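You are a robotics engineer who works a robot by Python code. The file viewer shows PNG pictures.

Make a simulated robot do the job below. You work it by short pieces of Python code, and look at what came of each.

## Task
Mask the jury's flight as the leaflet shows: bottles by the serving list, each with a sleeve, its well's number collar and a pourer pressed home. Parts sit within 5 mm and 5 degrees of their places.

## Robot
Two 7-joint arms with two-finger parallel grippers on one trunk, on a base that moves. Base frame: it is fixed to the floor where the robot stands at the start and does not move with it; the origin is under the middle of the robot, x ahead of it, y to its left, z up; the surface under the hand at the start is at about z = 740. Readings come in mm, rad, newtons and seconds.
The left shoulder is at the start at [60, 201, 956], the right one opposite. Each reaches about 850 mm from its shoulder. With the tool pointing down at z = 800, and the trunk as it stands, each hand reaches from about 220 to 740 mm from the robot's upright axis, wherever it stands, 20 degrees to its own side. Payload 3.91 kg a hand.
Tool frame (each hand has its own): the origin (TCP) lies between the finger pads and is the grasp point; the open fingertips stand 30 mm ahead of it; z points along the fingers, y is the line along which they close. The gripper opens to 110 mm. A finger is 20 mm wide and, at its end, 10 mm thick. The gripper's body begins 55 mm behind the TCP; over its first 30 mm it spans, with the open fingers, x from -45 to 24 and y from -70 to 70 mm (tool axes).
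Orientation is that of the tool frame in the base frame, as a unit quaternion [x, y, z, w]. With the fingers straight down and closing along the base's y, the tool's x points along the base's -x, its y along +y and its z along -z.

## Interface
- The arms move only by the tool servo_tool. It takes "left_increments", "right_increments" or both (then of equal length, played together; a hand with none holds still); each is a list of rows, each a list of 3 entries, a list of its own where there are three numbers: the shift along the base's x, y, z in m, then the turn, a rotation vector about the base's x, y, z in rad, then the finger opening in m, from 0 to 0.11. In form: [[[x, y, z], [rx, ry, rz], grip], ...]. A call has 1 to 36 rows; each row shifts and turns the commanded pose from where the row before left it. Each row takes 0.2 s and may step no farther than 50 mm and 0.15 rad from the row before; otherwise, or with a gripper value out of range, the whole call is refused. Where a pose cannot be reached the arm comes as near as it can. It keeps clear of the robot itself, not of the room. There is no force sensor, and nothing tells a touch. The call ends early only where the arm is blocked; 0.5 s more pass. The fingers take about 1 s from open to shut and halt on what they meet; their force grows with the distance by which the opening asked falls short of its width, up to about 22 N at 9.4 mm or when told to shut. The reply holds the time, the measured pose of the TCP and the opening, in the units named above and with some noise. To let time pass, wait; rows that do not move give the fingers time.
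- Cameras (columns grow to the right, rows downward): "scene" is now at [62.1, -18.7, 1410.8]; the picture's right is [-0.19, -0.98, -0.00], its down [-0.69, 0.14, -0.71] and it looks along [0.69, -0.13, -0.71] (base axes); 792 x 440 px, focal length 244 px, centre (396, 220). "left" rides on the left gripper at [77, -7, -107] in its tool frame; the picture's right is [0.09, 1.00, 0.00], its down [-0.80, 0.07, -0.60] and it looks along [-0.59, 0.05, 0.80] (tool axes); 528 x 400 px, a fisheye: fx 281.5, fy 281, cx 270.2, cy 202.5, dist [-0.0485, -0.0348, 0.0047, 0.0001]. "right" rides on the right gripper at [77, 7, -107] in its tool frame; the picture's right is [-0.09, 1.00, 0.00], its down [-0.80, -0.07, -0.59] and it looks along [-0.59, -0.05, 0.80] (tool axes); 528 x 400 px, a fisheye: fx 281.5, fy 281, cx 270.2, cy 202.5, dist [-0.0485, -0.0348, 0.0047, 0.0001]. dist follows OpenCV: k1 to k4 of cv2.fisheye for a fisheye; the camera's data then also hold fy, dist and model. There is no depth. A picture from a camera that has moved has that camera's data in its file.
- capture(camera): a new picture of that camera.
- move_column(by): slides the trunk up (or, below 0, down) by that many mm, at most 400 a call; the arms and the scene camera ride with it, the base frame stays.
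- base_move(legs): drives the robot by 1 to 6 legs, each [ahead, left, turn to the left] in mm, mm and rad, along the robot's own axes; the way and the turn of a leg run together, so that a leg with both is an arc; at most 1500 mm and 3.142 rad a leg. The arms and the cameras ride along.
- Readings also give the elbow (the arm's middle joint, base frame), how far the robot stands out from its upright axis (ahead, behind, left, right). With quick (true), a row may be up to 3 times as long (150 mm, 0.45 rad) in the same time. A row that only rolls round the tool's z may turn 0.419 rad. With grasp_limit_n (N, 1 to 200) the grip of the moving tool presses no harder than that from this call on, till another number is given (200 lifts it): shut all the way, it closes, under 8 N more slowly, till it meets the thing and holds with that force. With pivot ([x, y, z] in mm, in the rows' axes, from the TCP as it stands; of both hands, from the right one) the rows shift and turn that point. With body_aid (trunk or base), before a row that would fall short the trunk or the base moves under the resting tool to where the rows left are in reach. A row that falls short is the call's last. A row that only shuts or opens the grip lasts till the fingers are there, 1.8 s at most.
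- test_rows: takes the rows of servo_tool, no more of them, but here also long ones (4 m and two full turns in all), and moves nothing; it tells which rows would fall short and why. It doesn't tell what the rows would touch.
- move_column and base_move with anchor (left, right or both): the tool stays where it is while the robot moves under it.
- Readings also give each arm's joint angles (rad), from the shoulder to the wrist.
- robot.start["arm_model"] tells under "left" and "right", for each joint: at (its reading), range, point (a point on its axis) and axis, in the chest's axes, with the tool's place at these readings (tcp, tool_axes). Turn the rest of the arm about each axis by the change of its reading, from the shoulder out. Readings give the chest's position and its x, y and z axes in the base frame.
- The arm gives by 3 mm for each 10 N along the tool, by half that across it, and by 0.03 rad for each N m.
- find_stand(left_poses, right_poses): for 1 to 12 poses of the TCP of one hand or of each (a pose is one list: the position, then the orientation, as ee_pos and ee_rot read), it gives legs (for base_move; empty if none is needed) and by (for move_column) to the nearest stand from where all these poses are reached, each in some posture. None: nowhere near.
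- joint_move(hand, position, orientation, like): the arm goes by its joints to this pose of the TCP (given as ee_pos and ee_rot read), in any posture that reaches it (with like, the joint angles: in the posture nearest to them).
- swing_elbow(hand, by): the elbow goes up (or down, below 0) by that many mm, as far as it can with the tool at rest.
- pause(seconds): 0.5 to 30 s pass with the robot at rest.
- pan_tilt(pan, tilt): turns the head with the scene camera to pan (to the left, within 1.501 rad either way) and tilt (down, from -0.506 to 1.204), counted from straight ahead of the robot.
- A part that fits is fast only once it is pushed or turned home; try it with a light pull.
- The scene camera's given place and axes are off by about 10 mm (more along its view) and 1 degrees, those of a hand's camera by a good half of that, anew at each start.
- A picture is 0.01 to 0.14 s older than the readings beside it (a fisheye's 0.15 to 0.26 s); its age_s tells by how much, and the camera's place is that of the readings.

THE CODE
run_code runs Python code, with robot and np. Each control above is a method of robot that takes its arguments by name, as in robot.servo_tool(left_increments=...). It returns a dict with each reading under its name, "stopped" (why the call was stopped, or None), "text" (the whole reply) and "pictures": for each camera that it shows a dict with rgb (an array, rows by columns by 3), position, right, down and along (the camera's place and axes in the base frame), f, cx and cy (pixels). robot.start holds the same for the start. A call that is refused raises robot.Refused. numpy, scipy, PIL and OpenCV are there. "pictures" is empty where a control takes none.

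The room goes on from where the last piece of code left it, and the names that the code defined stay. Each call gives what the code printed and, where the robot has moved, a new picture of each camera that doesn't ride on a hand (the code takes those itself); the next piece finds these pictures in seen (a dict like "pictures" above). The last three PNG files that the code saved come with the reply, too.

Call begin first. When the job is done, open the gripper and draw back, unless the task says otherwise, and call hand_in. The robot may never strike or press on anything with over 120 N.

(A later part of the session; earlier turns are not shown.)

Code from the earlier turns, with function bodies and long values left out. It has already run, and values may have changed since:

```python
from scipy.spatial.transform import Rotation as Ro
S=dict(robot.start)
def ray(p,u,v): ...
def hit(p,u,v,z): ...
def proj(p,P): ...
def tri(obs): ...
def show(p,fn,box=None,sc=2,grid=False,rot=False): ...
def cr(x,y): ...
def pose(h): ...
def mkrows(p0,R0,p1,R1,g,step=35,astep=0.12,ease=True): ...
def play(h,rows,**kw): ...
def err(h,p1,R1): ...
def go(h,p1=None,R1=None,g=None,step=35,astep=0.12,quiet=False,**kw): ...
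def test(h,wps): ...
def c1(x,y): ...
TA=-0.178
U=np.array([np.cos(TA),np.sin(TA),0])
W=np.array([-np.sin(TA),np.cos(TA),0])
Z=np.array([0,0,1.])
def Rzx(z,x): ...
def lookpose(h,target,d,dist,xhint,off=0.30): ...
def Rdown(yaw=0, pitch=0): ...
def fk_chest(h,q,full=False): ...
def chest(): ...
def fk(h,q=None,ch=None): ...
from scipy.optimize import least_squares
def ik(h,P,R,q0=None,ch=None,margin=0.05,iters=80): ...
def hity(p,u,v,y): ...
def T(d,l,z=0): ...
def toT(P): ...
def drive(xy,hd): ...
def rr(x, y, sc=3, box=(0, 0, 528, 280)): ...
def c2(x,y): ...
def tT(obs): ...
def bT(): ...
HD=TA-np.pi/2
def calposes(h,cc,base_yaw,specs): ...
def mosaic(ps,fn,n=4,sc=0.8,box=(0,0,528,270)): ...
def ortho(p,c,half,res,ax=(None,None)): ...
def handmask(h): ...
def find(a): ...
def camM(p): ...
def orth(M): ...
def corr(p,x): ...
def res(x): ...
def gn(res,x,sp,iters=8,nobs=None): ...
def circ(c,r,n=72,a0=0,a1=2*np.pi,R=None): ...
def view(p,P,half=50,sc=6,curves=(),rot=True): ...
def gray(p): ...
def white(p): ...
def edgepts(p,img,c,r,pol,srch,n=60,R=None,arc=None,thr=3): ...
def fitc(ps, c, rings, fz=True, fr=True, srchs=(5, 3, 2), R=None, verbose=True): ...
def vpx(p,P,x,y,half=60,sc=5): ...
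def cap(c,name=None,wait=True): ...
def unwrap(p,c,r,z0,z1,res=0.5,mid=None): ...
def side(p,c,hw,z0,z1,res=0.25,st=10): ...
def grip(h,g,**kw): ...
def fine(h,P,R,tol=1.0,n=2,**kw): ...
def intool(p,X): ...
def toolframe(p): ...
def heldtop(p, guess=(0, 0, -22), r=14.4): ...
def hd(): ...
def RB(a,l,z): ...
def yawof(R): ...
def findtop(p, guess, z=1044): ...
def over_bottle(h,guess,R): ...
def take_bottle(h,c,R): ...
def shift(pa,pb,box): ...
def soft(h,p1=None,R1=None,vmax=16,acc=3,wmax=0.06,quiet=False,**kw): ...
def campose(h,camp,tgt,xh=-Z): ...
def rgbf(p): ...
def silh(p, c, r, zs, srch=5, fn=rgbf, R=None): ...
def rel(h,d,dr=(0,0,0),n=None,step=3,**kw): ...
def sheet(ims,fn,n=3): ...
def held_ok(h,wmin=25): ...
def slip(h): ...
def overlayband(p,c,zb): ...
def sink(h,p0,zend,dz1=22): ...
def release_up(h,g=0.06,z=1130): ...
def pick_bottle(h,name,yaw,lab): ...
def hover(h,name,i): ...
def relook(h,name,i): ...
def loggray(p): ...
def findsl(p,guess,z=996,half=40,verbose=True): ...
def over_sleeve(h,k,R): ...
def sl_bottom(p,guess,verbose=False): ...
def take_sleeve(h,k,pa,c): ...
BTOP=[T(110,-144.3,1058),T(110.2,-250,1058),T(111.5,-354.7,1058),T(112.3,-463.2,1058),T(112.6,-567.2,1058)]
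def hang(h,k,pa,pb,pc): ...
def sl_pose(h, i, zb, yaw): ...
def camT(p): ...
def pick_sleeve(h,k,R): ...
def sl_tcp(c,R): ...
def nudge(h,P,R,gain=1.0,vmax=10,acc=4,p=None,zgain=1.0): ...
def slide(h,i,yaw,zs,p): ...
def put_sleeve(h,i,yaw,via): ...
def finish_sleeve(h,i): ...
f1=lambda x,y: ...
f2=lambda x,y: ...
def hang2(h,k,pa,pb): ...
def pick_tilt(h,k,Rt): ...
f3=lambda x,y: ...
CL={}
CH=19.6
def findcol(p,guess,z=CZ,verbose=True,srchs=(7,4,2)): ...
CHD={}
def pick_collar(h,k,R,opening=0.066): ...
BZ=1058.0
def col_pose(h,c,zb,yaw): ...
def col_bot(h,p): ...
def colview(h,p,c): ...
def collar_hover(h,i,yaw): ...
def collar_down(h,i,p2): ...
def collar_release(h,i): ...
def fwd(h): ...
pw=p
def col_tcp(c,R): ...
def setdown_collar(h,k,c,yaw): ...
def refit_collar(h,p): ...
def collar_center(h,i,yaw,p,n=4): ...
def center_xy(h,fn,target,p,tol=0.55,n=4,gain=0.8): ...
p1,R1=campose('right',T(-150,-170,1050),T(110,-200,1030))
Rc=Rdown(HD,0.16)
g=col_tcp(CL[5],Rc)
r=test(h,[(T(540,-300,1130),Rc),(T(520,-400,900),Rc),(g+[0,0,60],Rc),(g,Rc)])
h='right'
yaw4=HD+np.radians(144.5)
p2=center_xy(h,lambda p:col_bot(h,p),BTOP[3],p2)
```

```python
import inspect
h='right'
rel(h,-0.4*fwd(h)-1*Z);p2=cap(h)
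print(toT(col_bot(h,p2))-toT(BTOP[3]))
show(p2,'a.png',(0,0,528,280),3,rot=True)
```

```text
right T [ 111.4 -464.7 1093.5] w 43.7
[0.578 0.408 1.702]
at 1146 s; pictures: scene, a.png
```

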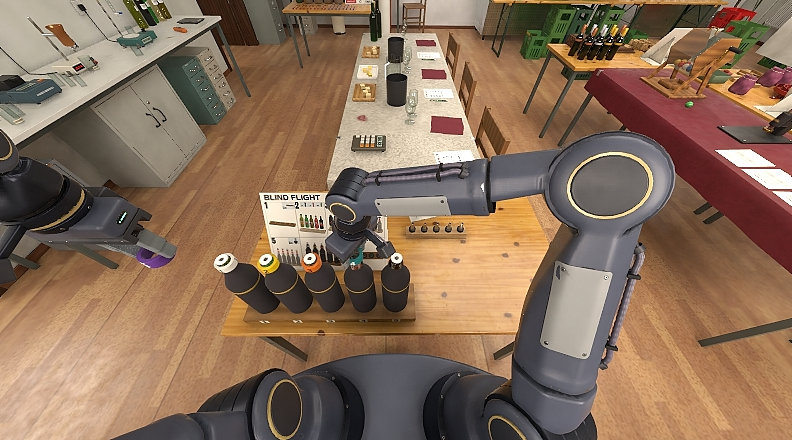

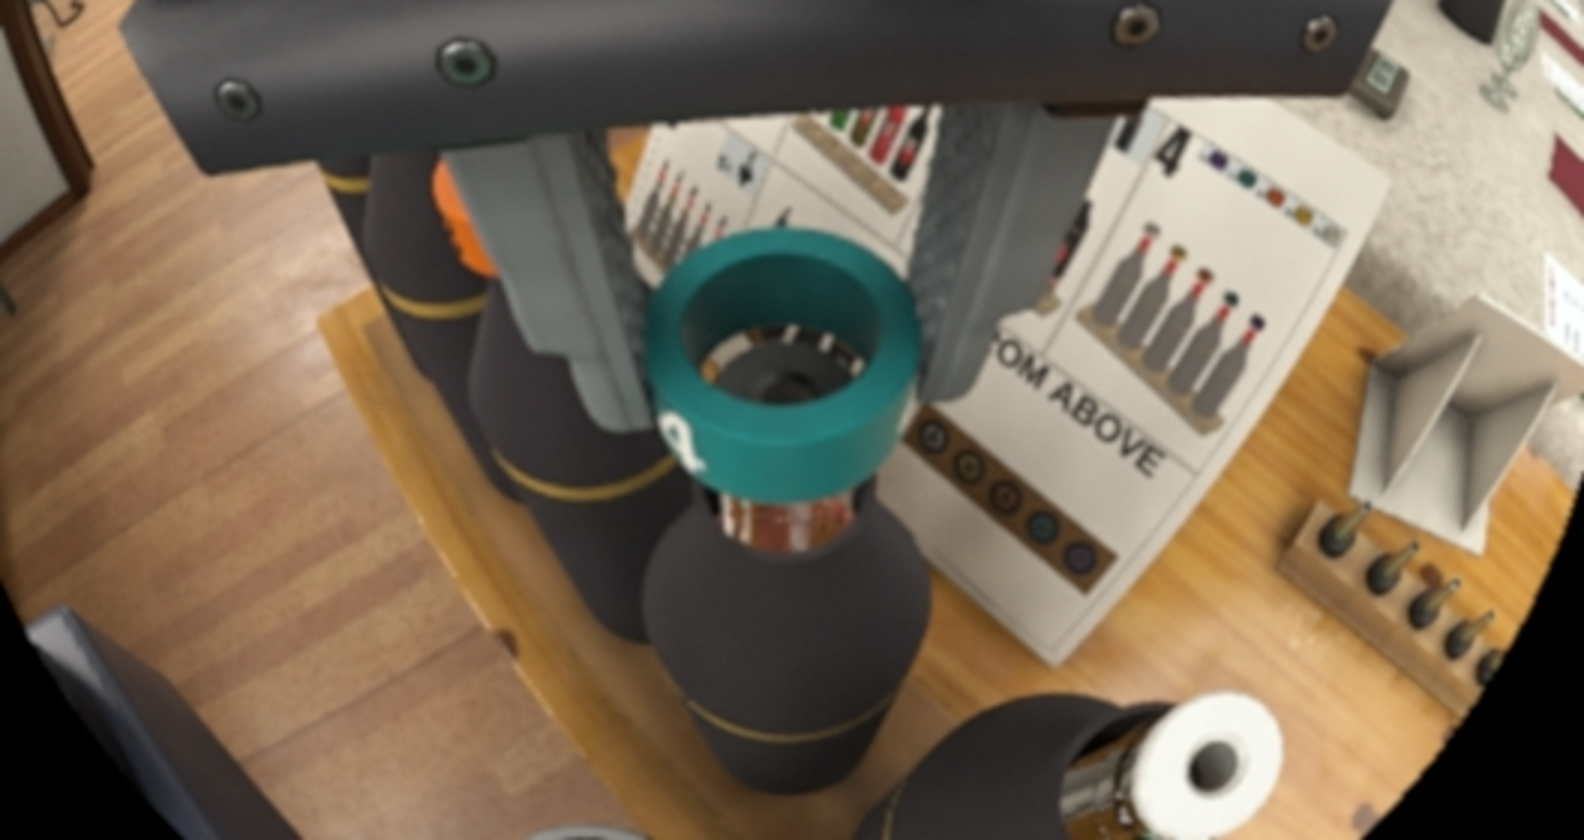

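```python
ok,p4=collar_down('right',3,p2);print(ok)
if ok: collar_release('right',3)
```

```text
right T [ 112.7 -464.9 1085.4] w 43.7
z 1051.9672013160236
right T [ 110.4 -465.8 1063.4] w 43.7
z 1029.432040578159
True
T [ 111.8 -462.6 1048.3] r [15.75 22.5 ] n 35 med 0.29 inl 0.74
T [ 112.8 -463.4 1058. ] r [14.3   5.15] n 97 med 0.28 inl 0.72
at 1153 s; pictures: scene, a.png, b.png
```

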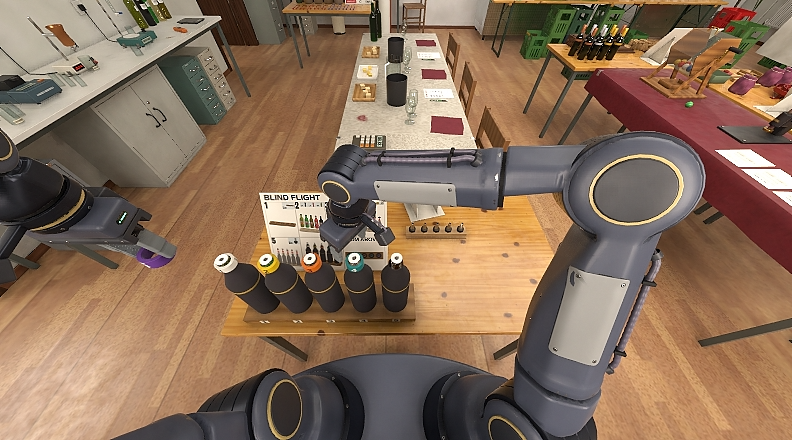

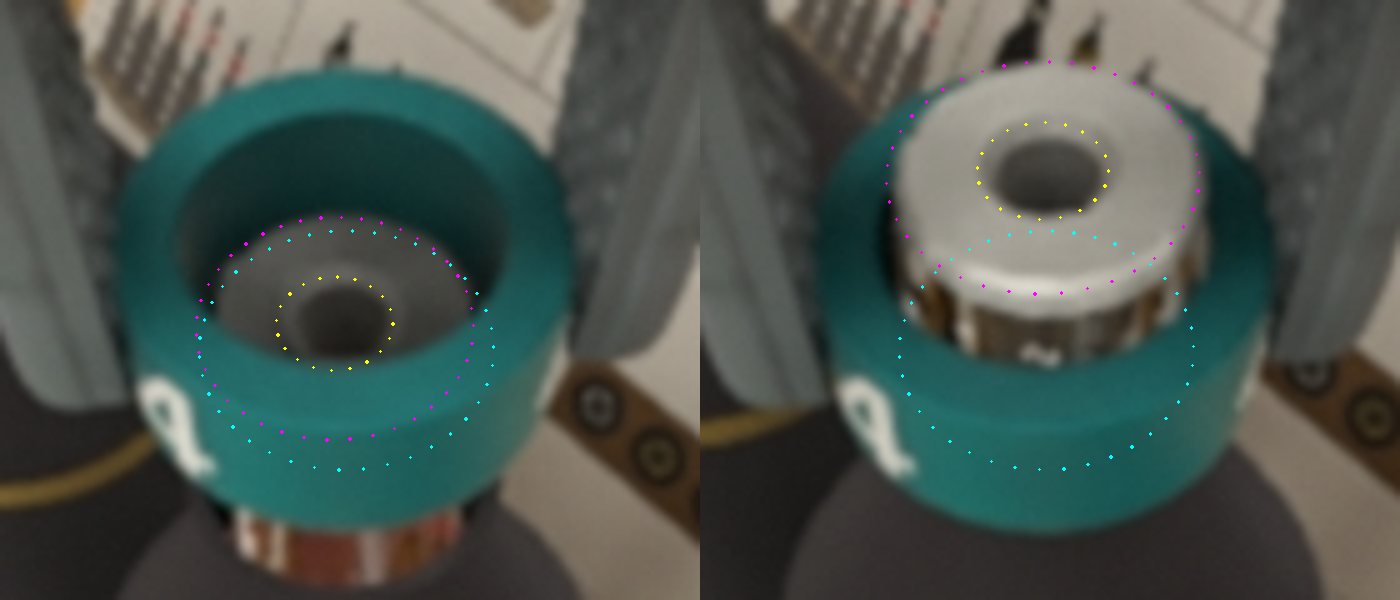

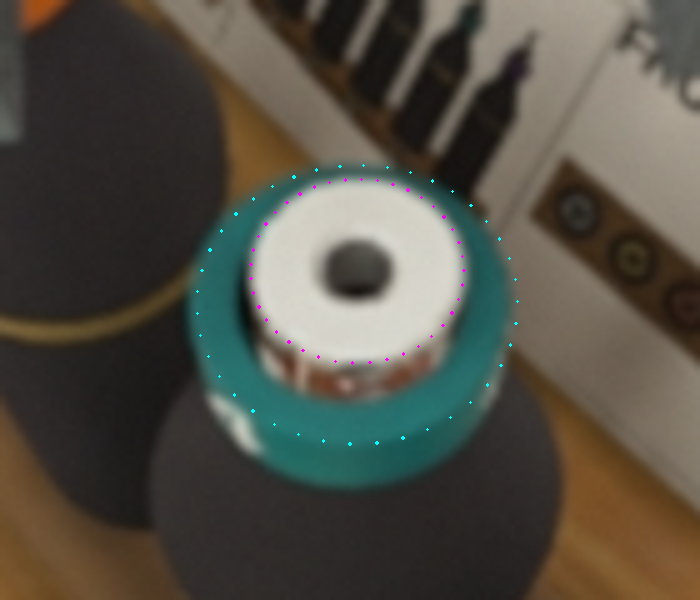

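```python
P,R=pose('right');go('right',P+[0,0,100],R,step=30,quiet=True)
print(toT(pose('right')[0]), yawof(R)-hd())
go('right',RB(300,-400,1280),Rdown(hd(),0.3),step=40,quiet=True)
yaw=HD+np.radians(108)
P,R=col_pose('left',BTOP[4],BZ+80,yaw);print(toT(P),toT(pose('left')[0]))
r=test('left',[(P+[0,0,40],R),(P,R),(P-[0,0,112],R)]);print(r['text'][:600])
```

```text
[ 110.746 -464.226 1236.9  ] 0.956494774004341
[ 108.918 -568.394 1172.998] [  24.777 -158.619 1251.5  ]
every row is in reach
every row is in reach
at 1159 s; pictures: scene
```

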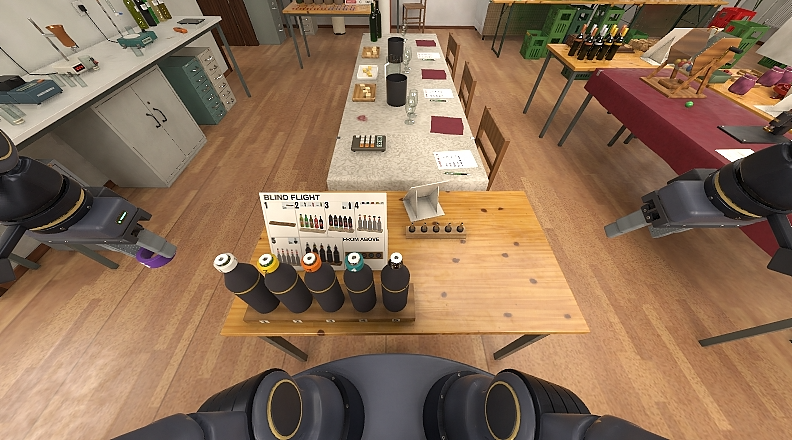

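```python
soft('left',P+[0,0,50],R,vmax=30,acc=8,wmax=0.1,quiet=True)
p2=collar_hover('left',4,yaw)
p2=center_xy('left',lambda p:col_bot('left',p),BTOP[4],p2)
sheet([colview('left',p2,BTOP[4])],'b.png')
```

```text
every row is in reach
T [ 110.4 -567.4 1058. ] r [14.3   5.15] n 97 med 0.27 inl 0.96
prior [ 112.6 -567.2 1058. ]
off [ 0.3 -1.3  6.8]
off [ 0.  -0.8  6.3]
off [ 0.1 -0.8  6.3]
off [-0.2  0.9  5.9]
off [-0.2  0.9  5.9]
at 1173 s; pictures: scene, a.png, b.png
```

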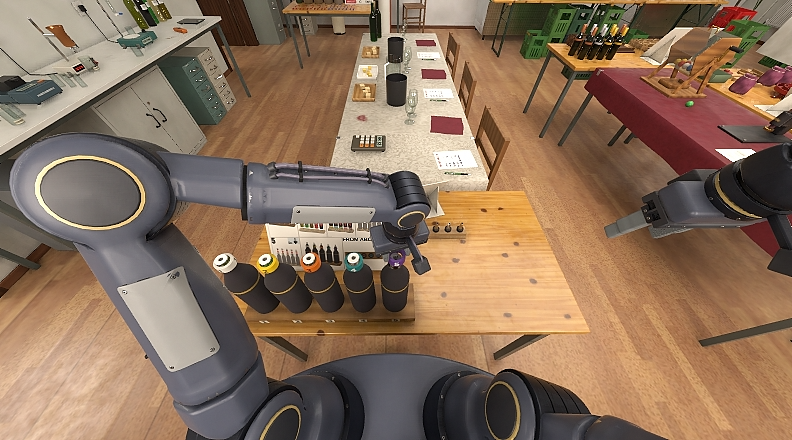

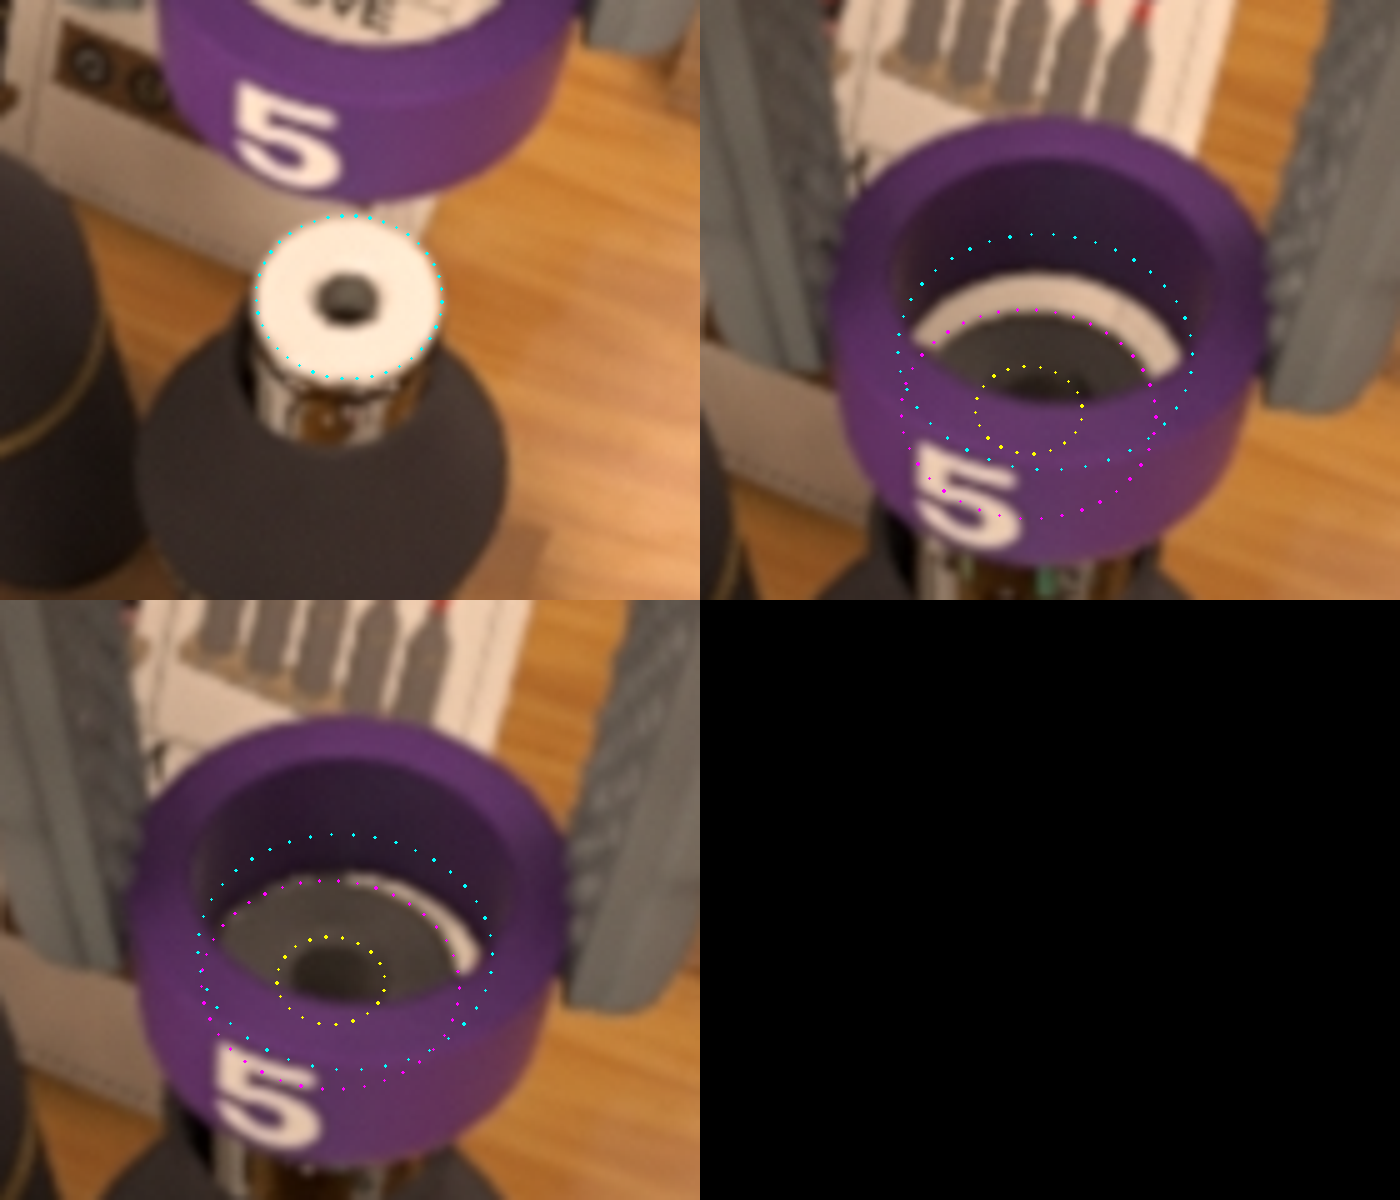

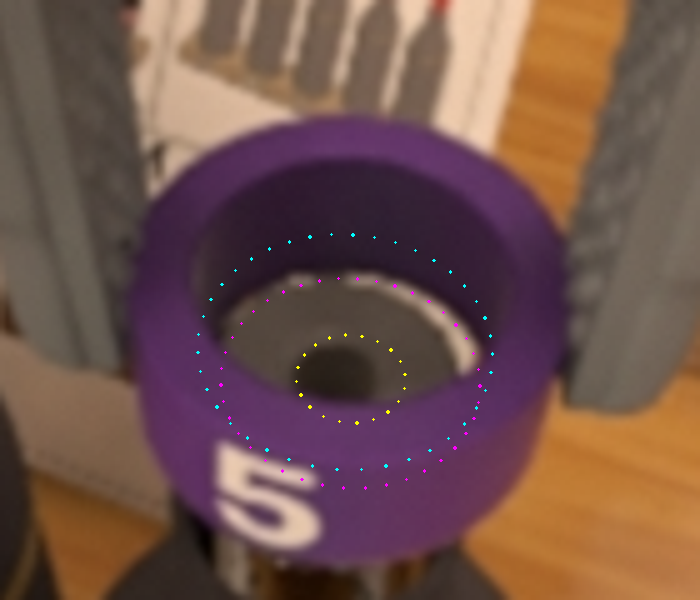

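```python
h='left'
rel(h,25*Z,step=5);p=cap(h)
print(CHD[h])
m,up,img=refit_collar(h,p);print(m,up)
sheet([img],'a.png')
```

```text
left T [ 107.3 -568.  1122.3] w 42.9
{'m': array([-1.452, -0.003, 15.81 ]), 'up': array([-0.154,  0.   , -0.988]), 'R': Rotation.from_matrix(array([[ 0.173,  0.985, -0.025],
                            [ 0.973, -0.175, -0.152],
                            [-0.154,  0.002, -0.988]])), 'k': 5, 'ref': {'position': array([883.065, -87.711, 920.047]), 'right': array([ 0.997, -0.076, -0.013]), 'down': array([-0.044, -0.696,  0.717]), 'along': array([-0.064, -0.714, -0.697]), 'f': 281.5, 'cx': 270.2, 'cy': 202.5, 'fy': 281.0, 'dist': array([-0.049, -0.035,  0.005,  0.   ]), 'model': 'fisheye', 'age_s': 0.213, 'rgb': array([[[0, 1, 0],
        [0, 1, 1],
        [0, 1, 1],
        ...,
        [1, 0, 0],
        [2, 1, 0],
        [1, 0, 0]],

       [[0, 0, 0],
        [0, 0, 0],
        [0, 0, 0],
        ...,
        [1, 1, 0],
        [2, 1, 0],
        [1, 0, 0]],

       [[0, 1, 0],
        [0, 1, 1],
        [0, 0, 1],
        ...,
        [0, 0, 0],
        [1, 1, 1],
        [0, 0, 0]],

       ...,

       [[0, 0, 0],
        [0, 1, 1],
        [0, 1, 1],
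        ...,
        [0, 0, 0],
        [0, 0, 0],
        [1, 2, 1]],

       [[0, 0, 0],
        [0, 0, 0],
        [0, 0, 0],
        ...,
        [0, 0, 0],
        [0, 1, 0],
        [0, 0, 0]],

       [[1, 1, 0],
        [1, 1, 1],
        [0, 0, 0],
        ...,
        [0, 0, 0],
        [0, 0, 0],
        [0, 0, 0]]], shape=(400, 528, 3), dtype=uint8), 'cam': 'left', 'state': {'stopped': None, 'clock': 1082.4, 'left_ee_pos': [870.3, -172.9, 834.6], 'left_ee_rot': [0.764, 0.641, -0.059, 0.054], 'left_width': 43.0, 'left_joint angles': [0.007, 1.36, 0.099, 0.836, -0.6, 0.869, 0.349], 'left_elbow': [1000.1, 94.1, 1199.5], 'right_ee_pos': [419.4, 311.6, 1250.3], 'right_ee_rot': [0.767, 0.642, 0.003, 0.0], 'right_width': 109.8, 'right_joint angles': [0.319, -0.26, 0.037, 1.719, -0.325, 1.585, -0.3], 'right_elbow': [564.1, 590.6, 1451.4], 'trunk travel left (down, up)': [-579.0, 11.0], 'robot x, y, heading': [843.6, 518.2, -1.744], 'stands out': [713.0, 287.0, 297.0, 451.0], 'chest position': [840.7, 518.1, 1134.5], 'chest axes': [[-0.1711, -0.9852, -0.0019], [0.9852, -0.1711, 0.0005], [-0.0008, -0.0018, 1.0]], 'head pan, tilt': [0.0, 0.901], "left joints allow a turn about the tool's z of": [3.491, -2.967], "right joints allow a turn about the tool's z of": [3.491, -2.793]}, 'P': array([ 870.464, -173.289,  834.407]), 'R': Rotation.from_matrix(array([[ 0.173,  0.985, -0.023],
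                            [ 0.972, -0.175, -0.158],
                            [-0.16 ,  0.005, -0.987]]))}}
tilt deg 4.1 [-0.27 -0.5 ] med 0.4
[-2.287 -0.507 15.92 ] [-0.225  0.    -0.974]
at 1175 s; pictures: scene, a.png
```

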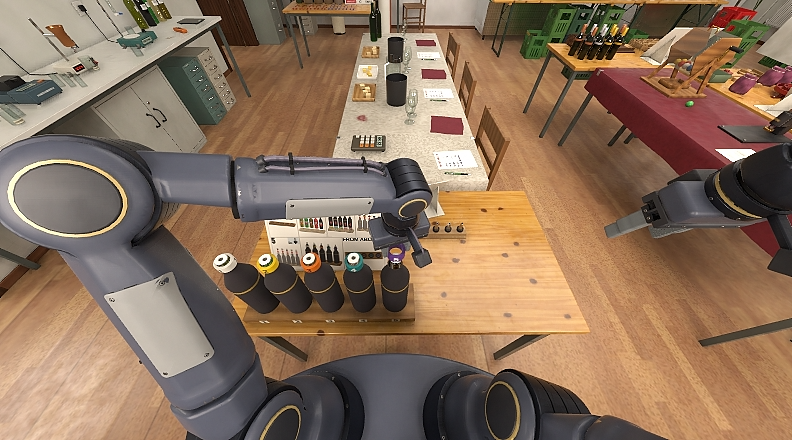

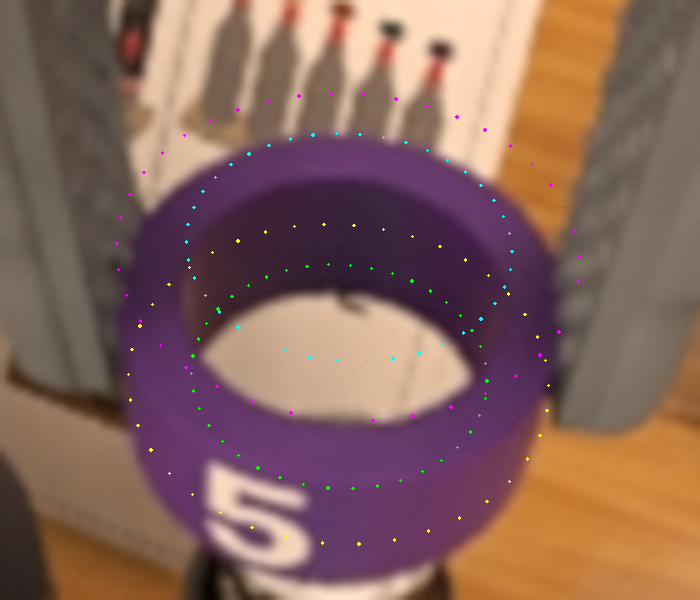

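```python
def refit_collar2(h,p,x0):
    s=CHD[h];q=toolframe(p)
    piv=s['m']-8*s['up'];R0=Ro.from_rotvec(np.cross(Z,s['up'])/np.linalg.norm(np.cross(Z,s['up']))*np.arccos(s['up'][2]))
    x=np.array(x0,float);img=rgbf(p)
    def model(x):
        D=Ro.from_rotvec([0,x[0],0]);m=piv+D.apply(s['m']-piv)+x[1:4];return m,D*R0,D.apply(s['up'])
    for sr in (4,3,2,1.5):
        m,R,up=model(x);E=[]
        for r_,dz,lo,hi in ((15.8,0,-1,1),(22.5,0,-1,-.3),(22.5,-CH,.6,1),(15.8,-CH,-1,-.7)):
            e,nr,ok=edgepts(q,img,m+up*dz,r_,0,sr,R=R,thr=10);cs=(circ(0*m,1,60,R=R))[:,0];E.append((r_,dz,e,nr,ok&(cs>=lo)&(cs<=hi)))
        def f(x):
            m,R,up=model(x);return np.concatenate([(((proj(q,circ(m+up*dz,r_,60,R=R))-e)*nr).sum(1))[ok] for r_,dz,e,nr,ok in E])
        so=least_squares(f,x,loss='cauchy',f_scale=.4,x_scale=[.02,1,1,1]);x=so.x
    m,R,up=model(x);print('tilt deg',np.degrees(x[0]).round(1),x[1:].round(2),'med',np.median(abs(so.fun)).round(2),len(so.fun))
    return m,up,view(q,m-8*up,(70,60),5,[circ(m,15.8,40,R=R),circ(m,22.5,40,R=R),circ(m-CH*up,22.5,40,R=R),circ(m-CH*up,15.8,40,R=R)])
ims=[]
for x0 in ([0,1.5,0,7],[0,4,0,3],[0,0,0,10]):
    m,up,img=refit_collar2(h,p,x0);print(m,up);ims.append(img)
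s=CHD[h];ims.append(view(toolframe(s['ref']),s['m']-8*s['up'],(70,60),5,[]))
sheet(ims,'a.png',2)
```

```text
tilt deg -0.0 [ 1.81 -0.1   6.02] med 0.2 108
[ 0.358 -0.099 21.826] [-0.154  0.    -0.988]
tilt deg -0.0 [ 1.81 -0.1   6.02] med 0.2 108
[ 0.358 -0.099 21.826] [-0.154  0.    -0.988]
tilt deg -0.0 [ 1.81 -0.1   6.02] med 0.2 108
[ 0.358 -0.099 21.826] [-0.154  0.    -0.988]
at 1175 s; pictures: a.png
```

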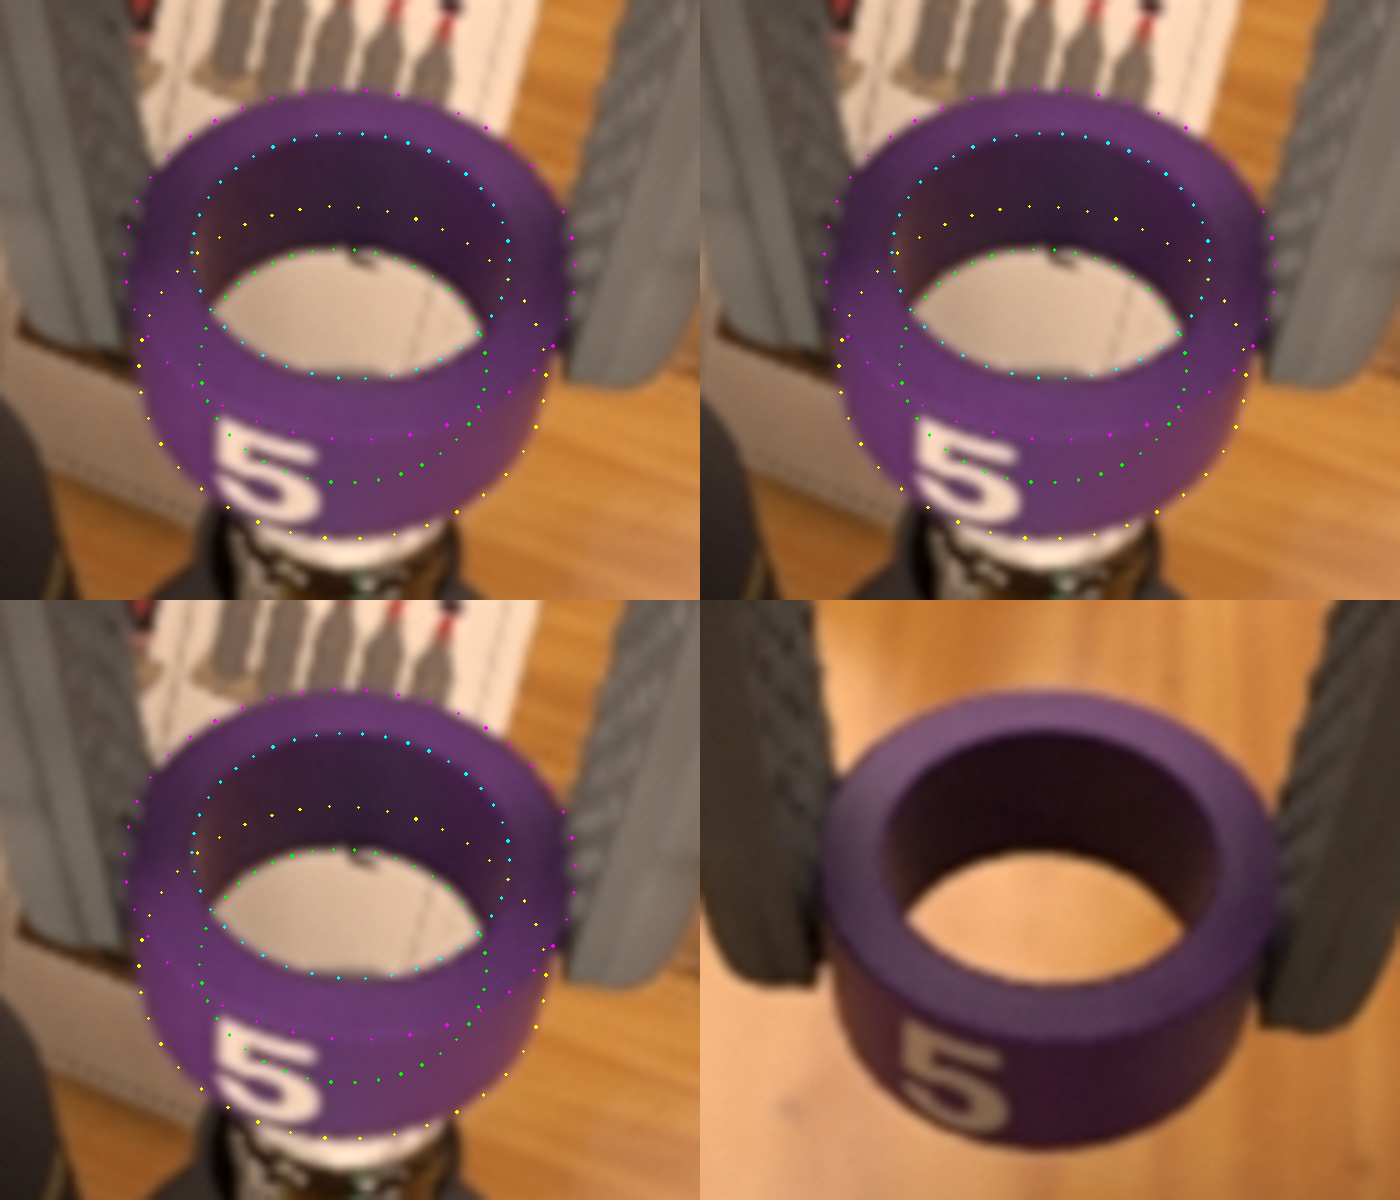

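```python
CHD[h]['m']=m;CHD[h]['up']=up
print(toT(col_bot(h,p))-toT(BTOP[4]))
d=np.r_[BTOP[4][:2],BZ+3.5]-col_bot(h,p)
rel(h,d,step=5);p2=cap(h);print(toT(col_bot(h,p2))-toT(BTOP[4]))
p2=center_xy('left',lambda p:col_bot('left',p),BTOP[4],p2,n=3)
sheet([colview('left',p2,BTOP[4])],'b.png')
```

```text
[-0.5    0.75  22.932]
left T [ 107.1 -569.6 1104.3] w 42.9
[-1.645 -0.773  4.563]
off [0.5 0.4 3.6]
off [0.5 0.4 3.6]
off [0.5 0.4 3.6]
at 1179 s; pictures: scene, b.png
```

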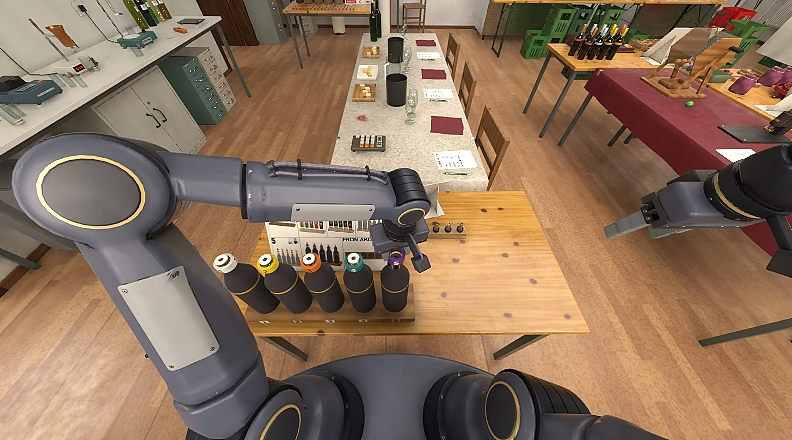

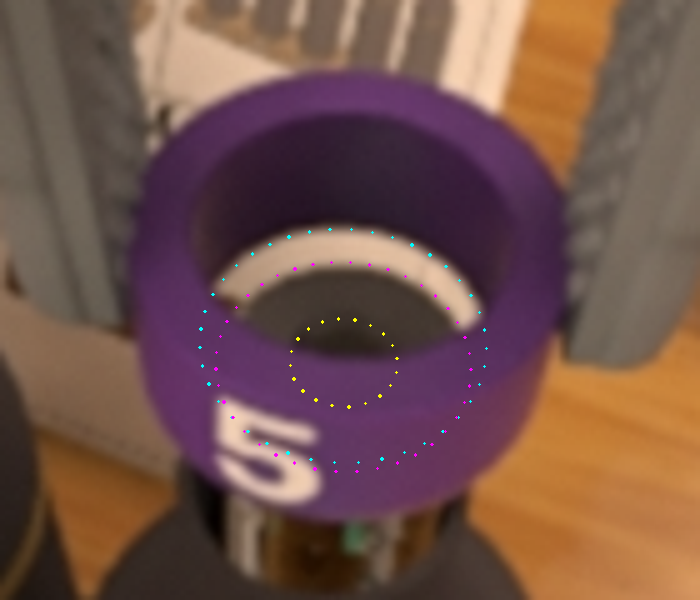

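```python
rel(h,-1.0*fwd(h)-1.5*Z);p2=cap(h);print(toT(col_bot(h,p2))-toT(BTOP[4]))
sheet([colview('left',p2,BTOP[4])],'b.png')
```

```text
left T [ 107.9 -567.6 1100.8] w 42.9
[-0.289  0.398  1.418]
at 1180 s; pictures: scene, b.png
```

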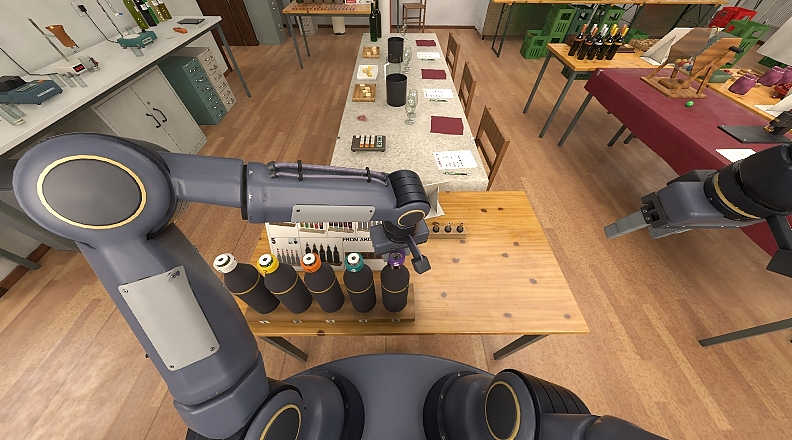

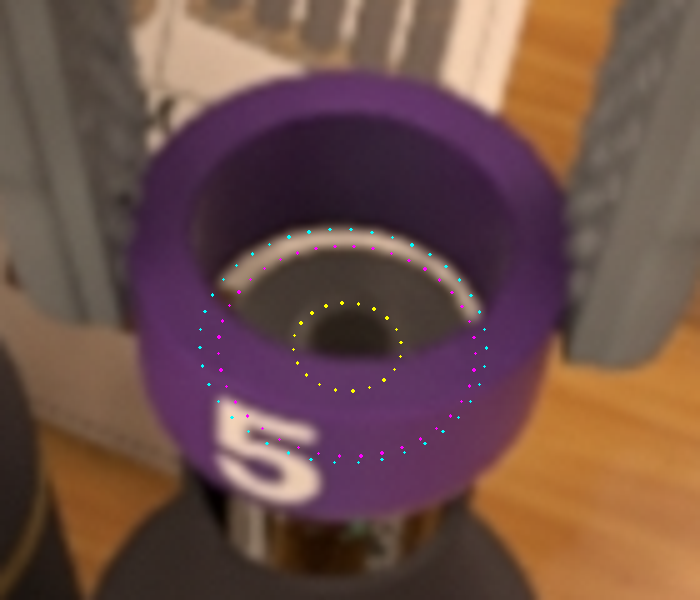

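```python
ok,p4=collar_down('left',4,p2);print(ok)
```

```text
left T [ 106.9 -568.9 1097.7] w 43.0
z 1056.0361509500021
BLOCKED
False
at 1182 s; pictures: scene, a.png
```

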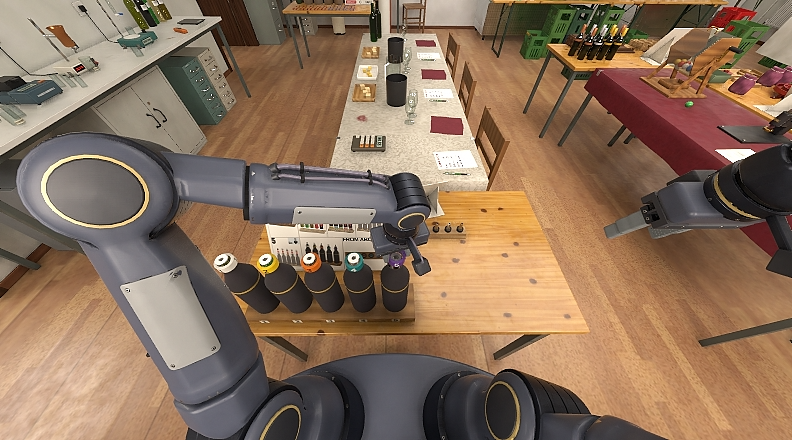

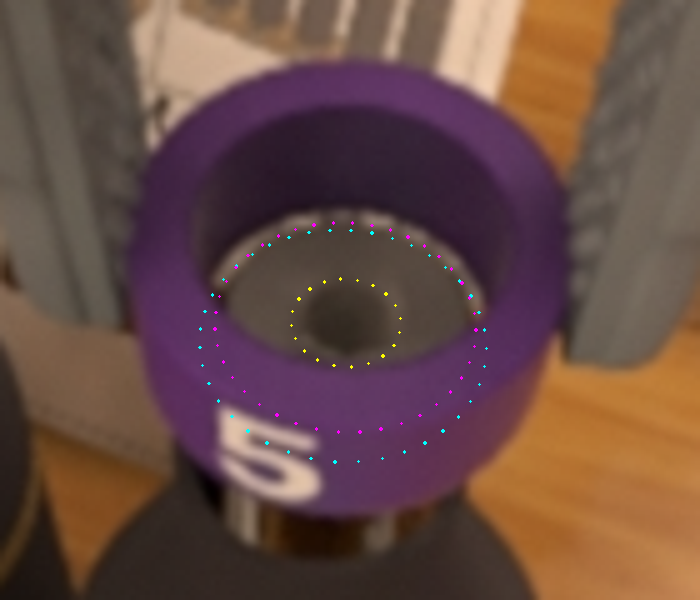

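```python
m,up,img=refit_collar2(h,p4,[0.05,0,0,0]);print(m,up)
pb=p4
rel(h,12*Z,step=3);p=cap(h)
m2,up2,img2=refit_collar2(h,p,[0.05,0,0,0]);print(m2,up2)
print('up in table frame',np.array([U,W,Z])@p['R'].apply(up2),'bottom',toT(p['P']+p['R'].apply(m2-CH*up2))-toT(BTOP[4]))
print('at block',np.array([U,W,Z])@pb['R'].apply(up),'bottom',toT(pb['P']+pb['R'].apply(m-CH*up))-toT(BTOP[4]))
sheet([img,img2,view(pb,BTOP[4],(40,35),9,[]),view(p,BTOP[4],(40,35),9,[circ(BTOP[4],14.3,40)])],'a.png',2)
```

```text
tilt deg -5.7 [-0.12 -0.11 -0.56] med 0.29 104
[ 1.026 -0.211 21.179] [-0.056  0.    -0.998]
left T [ 108.  -570.3 1104.9] w 42.8
tilt deg -5.2 [-0.15  0.   -0.6 ] med 0.24 104
[ 0.93  -0.094 21.15 ] [-0.064  0.    -0.998]
up in table frame [-0.085 -0.028  0.996] bottom [ 1.17  -0.937  5.601]
at block [-0.102 -0.032  0.994] bottom [ 0.169  0.034 -1.322]
at 1184 s; pictures: scene, a.png
```

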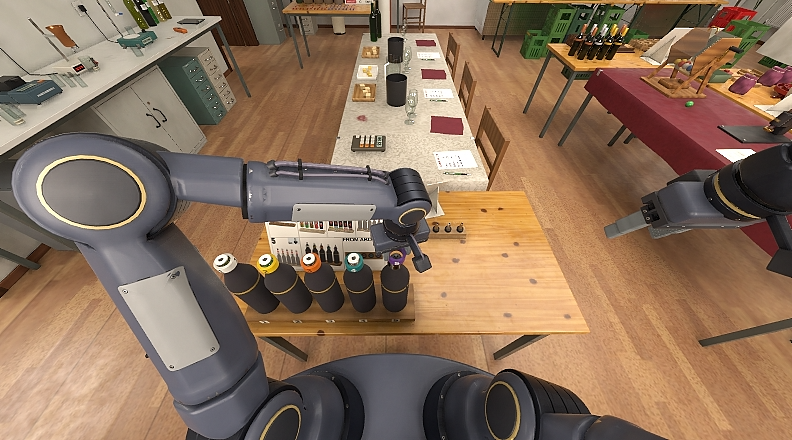

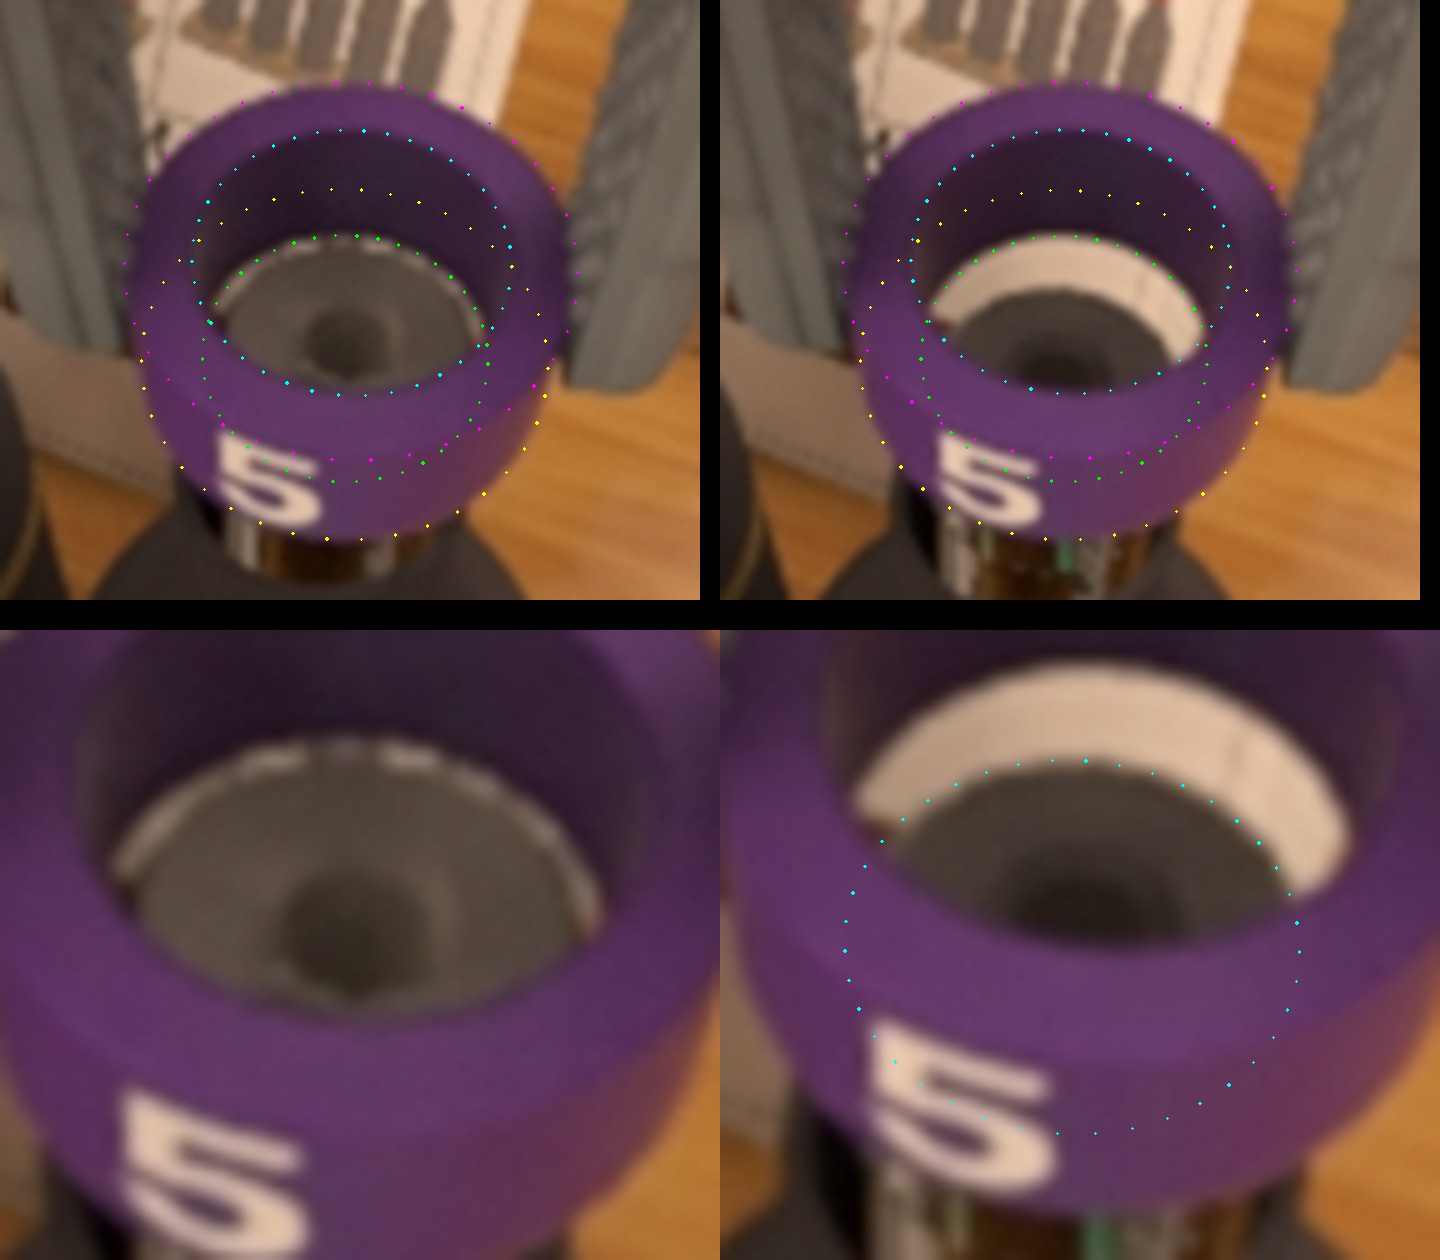

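```python
CHD[h]['m']=m2;CHD[h]['up']=up2
c=BTOP[4]
P,R=col_pose(h,c,BZ+8,yaw);nudge(h,P,R,1.0,p=p);p=cap(h)
def colstat(p): print('up',(np.array([U,W,Z])@p['R'].apply(CHD[h]['up'])).round(3),'off',(toT(col_bot(h,p))-toT(c)).round(1))
colstat(p)
d=np.r_[c[:2],BZ+2.5]+0.5*fwd(h)-col_bot(h,p);rel(h,d,step=3);p2=cap(h);colstat(p2)
sheet([colview(h,p,c),colview(h,p2,c)],'a.png',2)
```

```text
up [ 0.003 -0.003  1.   ] off [-0.3  0.5  9. ]
left T [ 110.4 -567.2 1100. ] w 42.8
up [ 0.004 -0.004  1.   ] off [-0.   0.3  1.1]
at 1187 s; pictures: scene, a.png
```

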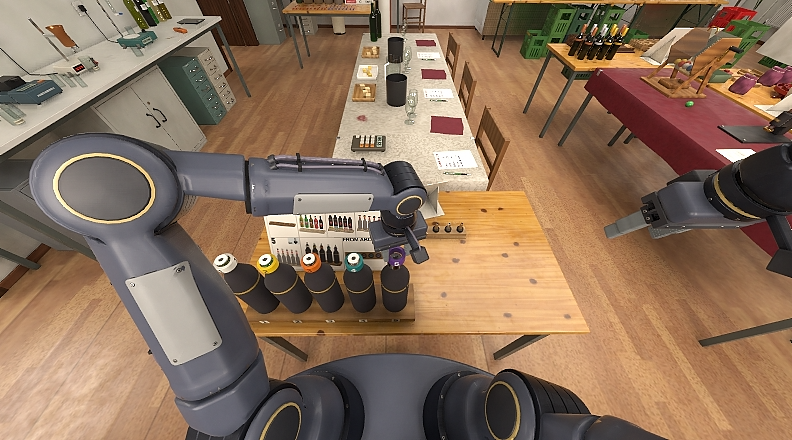

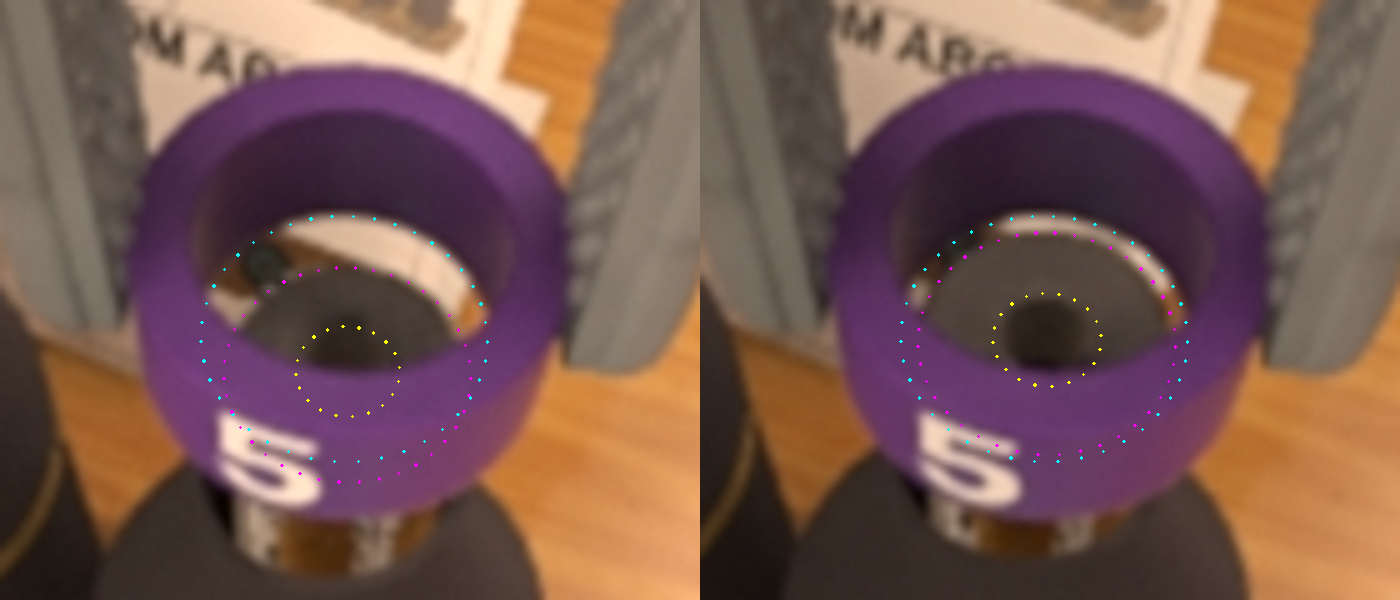

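```python
rel(h,-4*Z+0.7*fwd(h),step=1.5);p3=cap(h);colstat(p3)
m,up,img=refit_collar2(h,p3,[0,0,0,0])
sheet([colview(h,p3,c)],'a.png',2)
```

```text
left T [ 112.  -567.4 1098.7] w 42.8
up [ 0.003 -0.003  1.   ] off [ 0.3  0.7 -0.8]
tilt deg -0.6 [ 0.19 -0.11 -0.18] med 0.27 97
at 1188 s; pictures: scene, a.png
```

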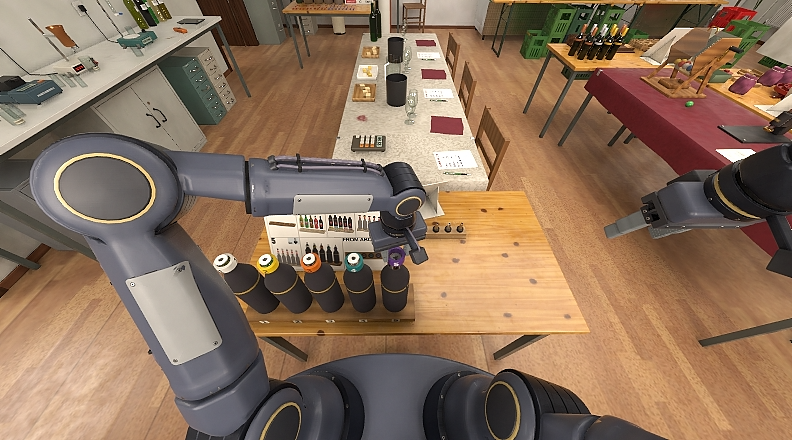

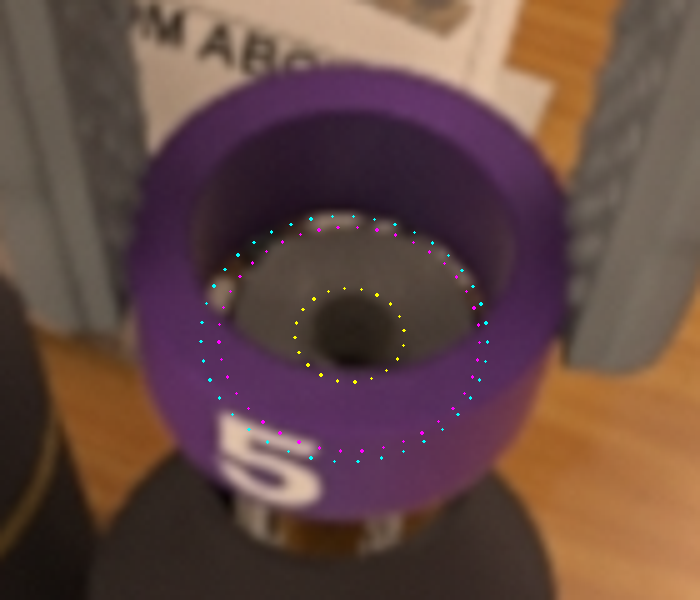

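```python
rt=np.cross(fwd(h),Z)
rel(h,1.3*rt,n=2);p3=cap(h);colstat(p3)
sheet([colview(h,p3,c)],'a.png',2)
```

```text
left T [ 109.5 -568.6 1098.3] w 42.8
up [ 0.004 -0.004  1.   ] off [-0.4 -0.4 -0.8]
at 1189 s; pictures: scene, a.png
```

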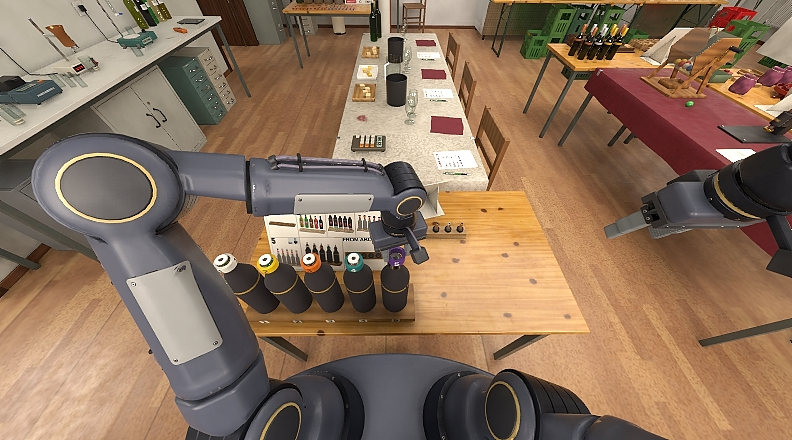

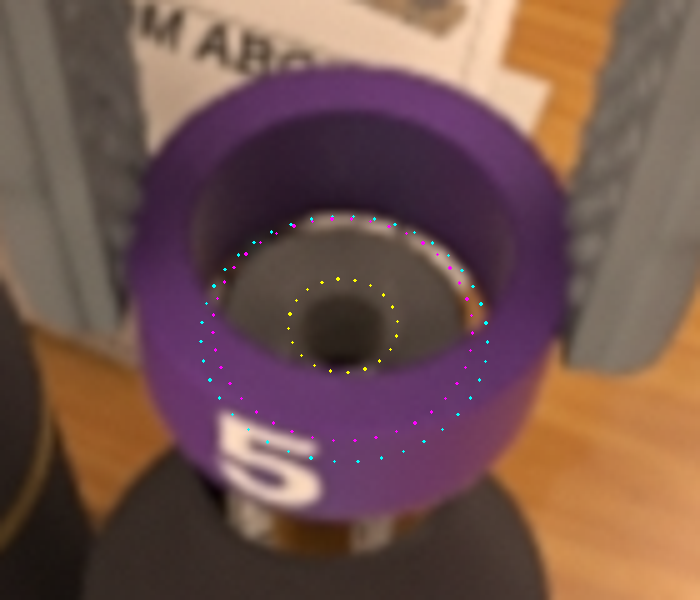

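```python
rel(h,-2*Z,n=2);p3=cap(h);colstat(p3)
m,up,img=refit_collar2(h,p3,[0,0,0,0])
sheet([colview(h,p3,c)],'a.png',2)
```

```text
left T [ 111.5 -568.2 1095.7] w 42.8
up [ 0.004 -0.004  1.   ] off [ 0.9 -0.4 -3.5]
tilt deg -0.1 [ 0.31 -0.02 -0.34] med 0.22 98
at 1190 s; pictures: scene, a.png
```

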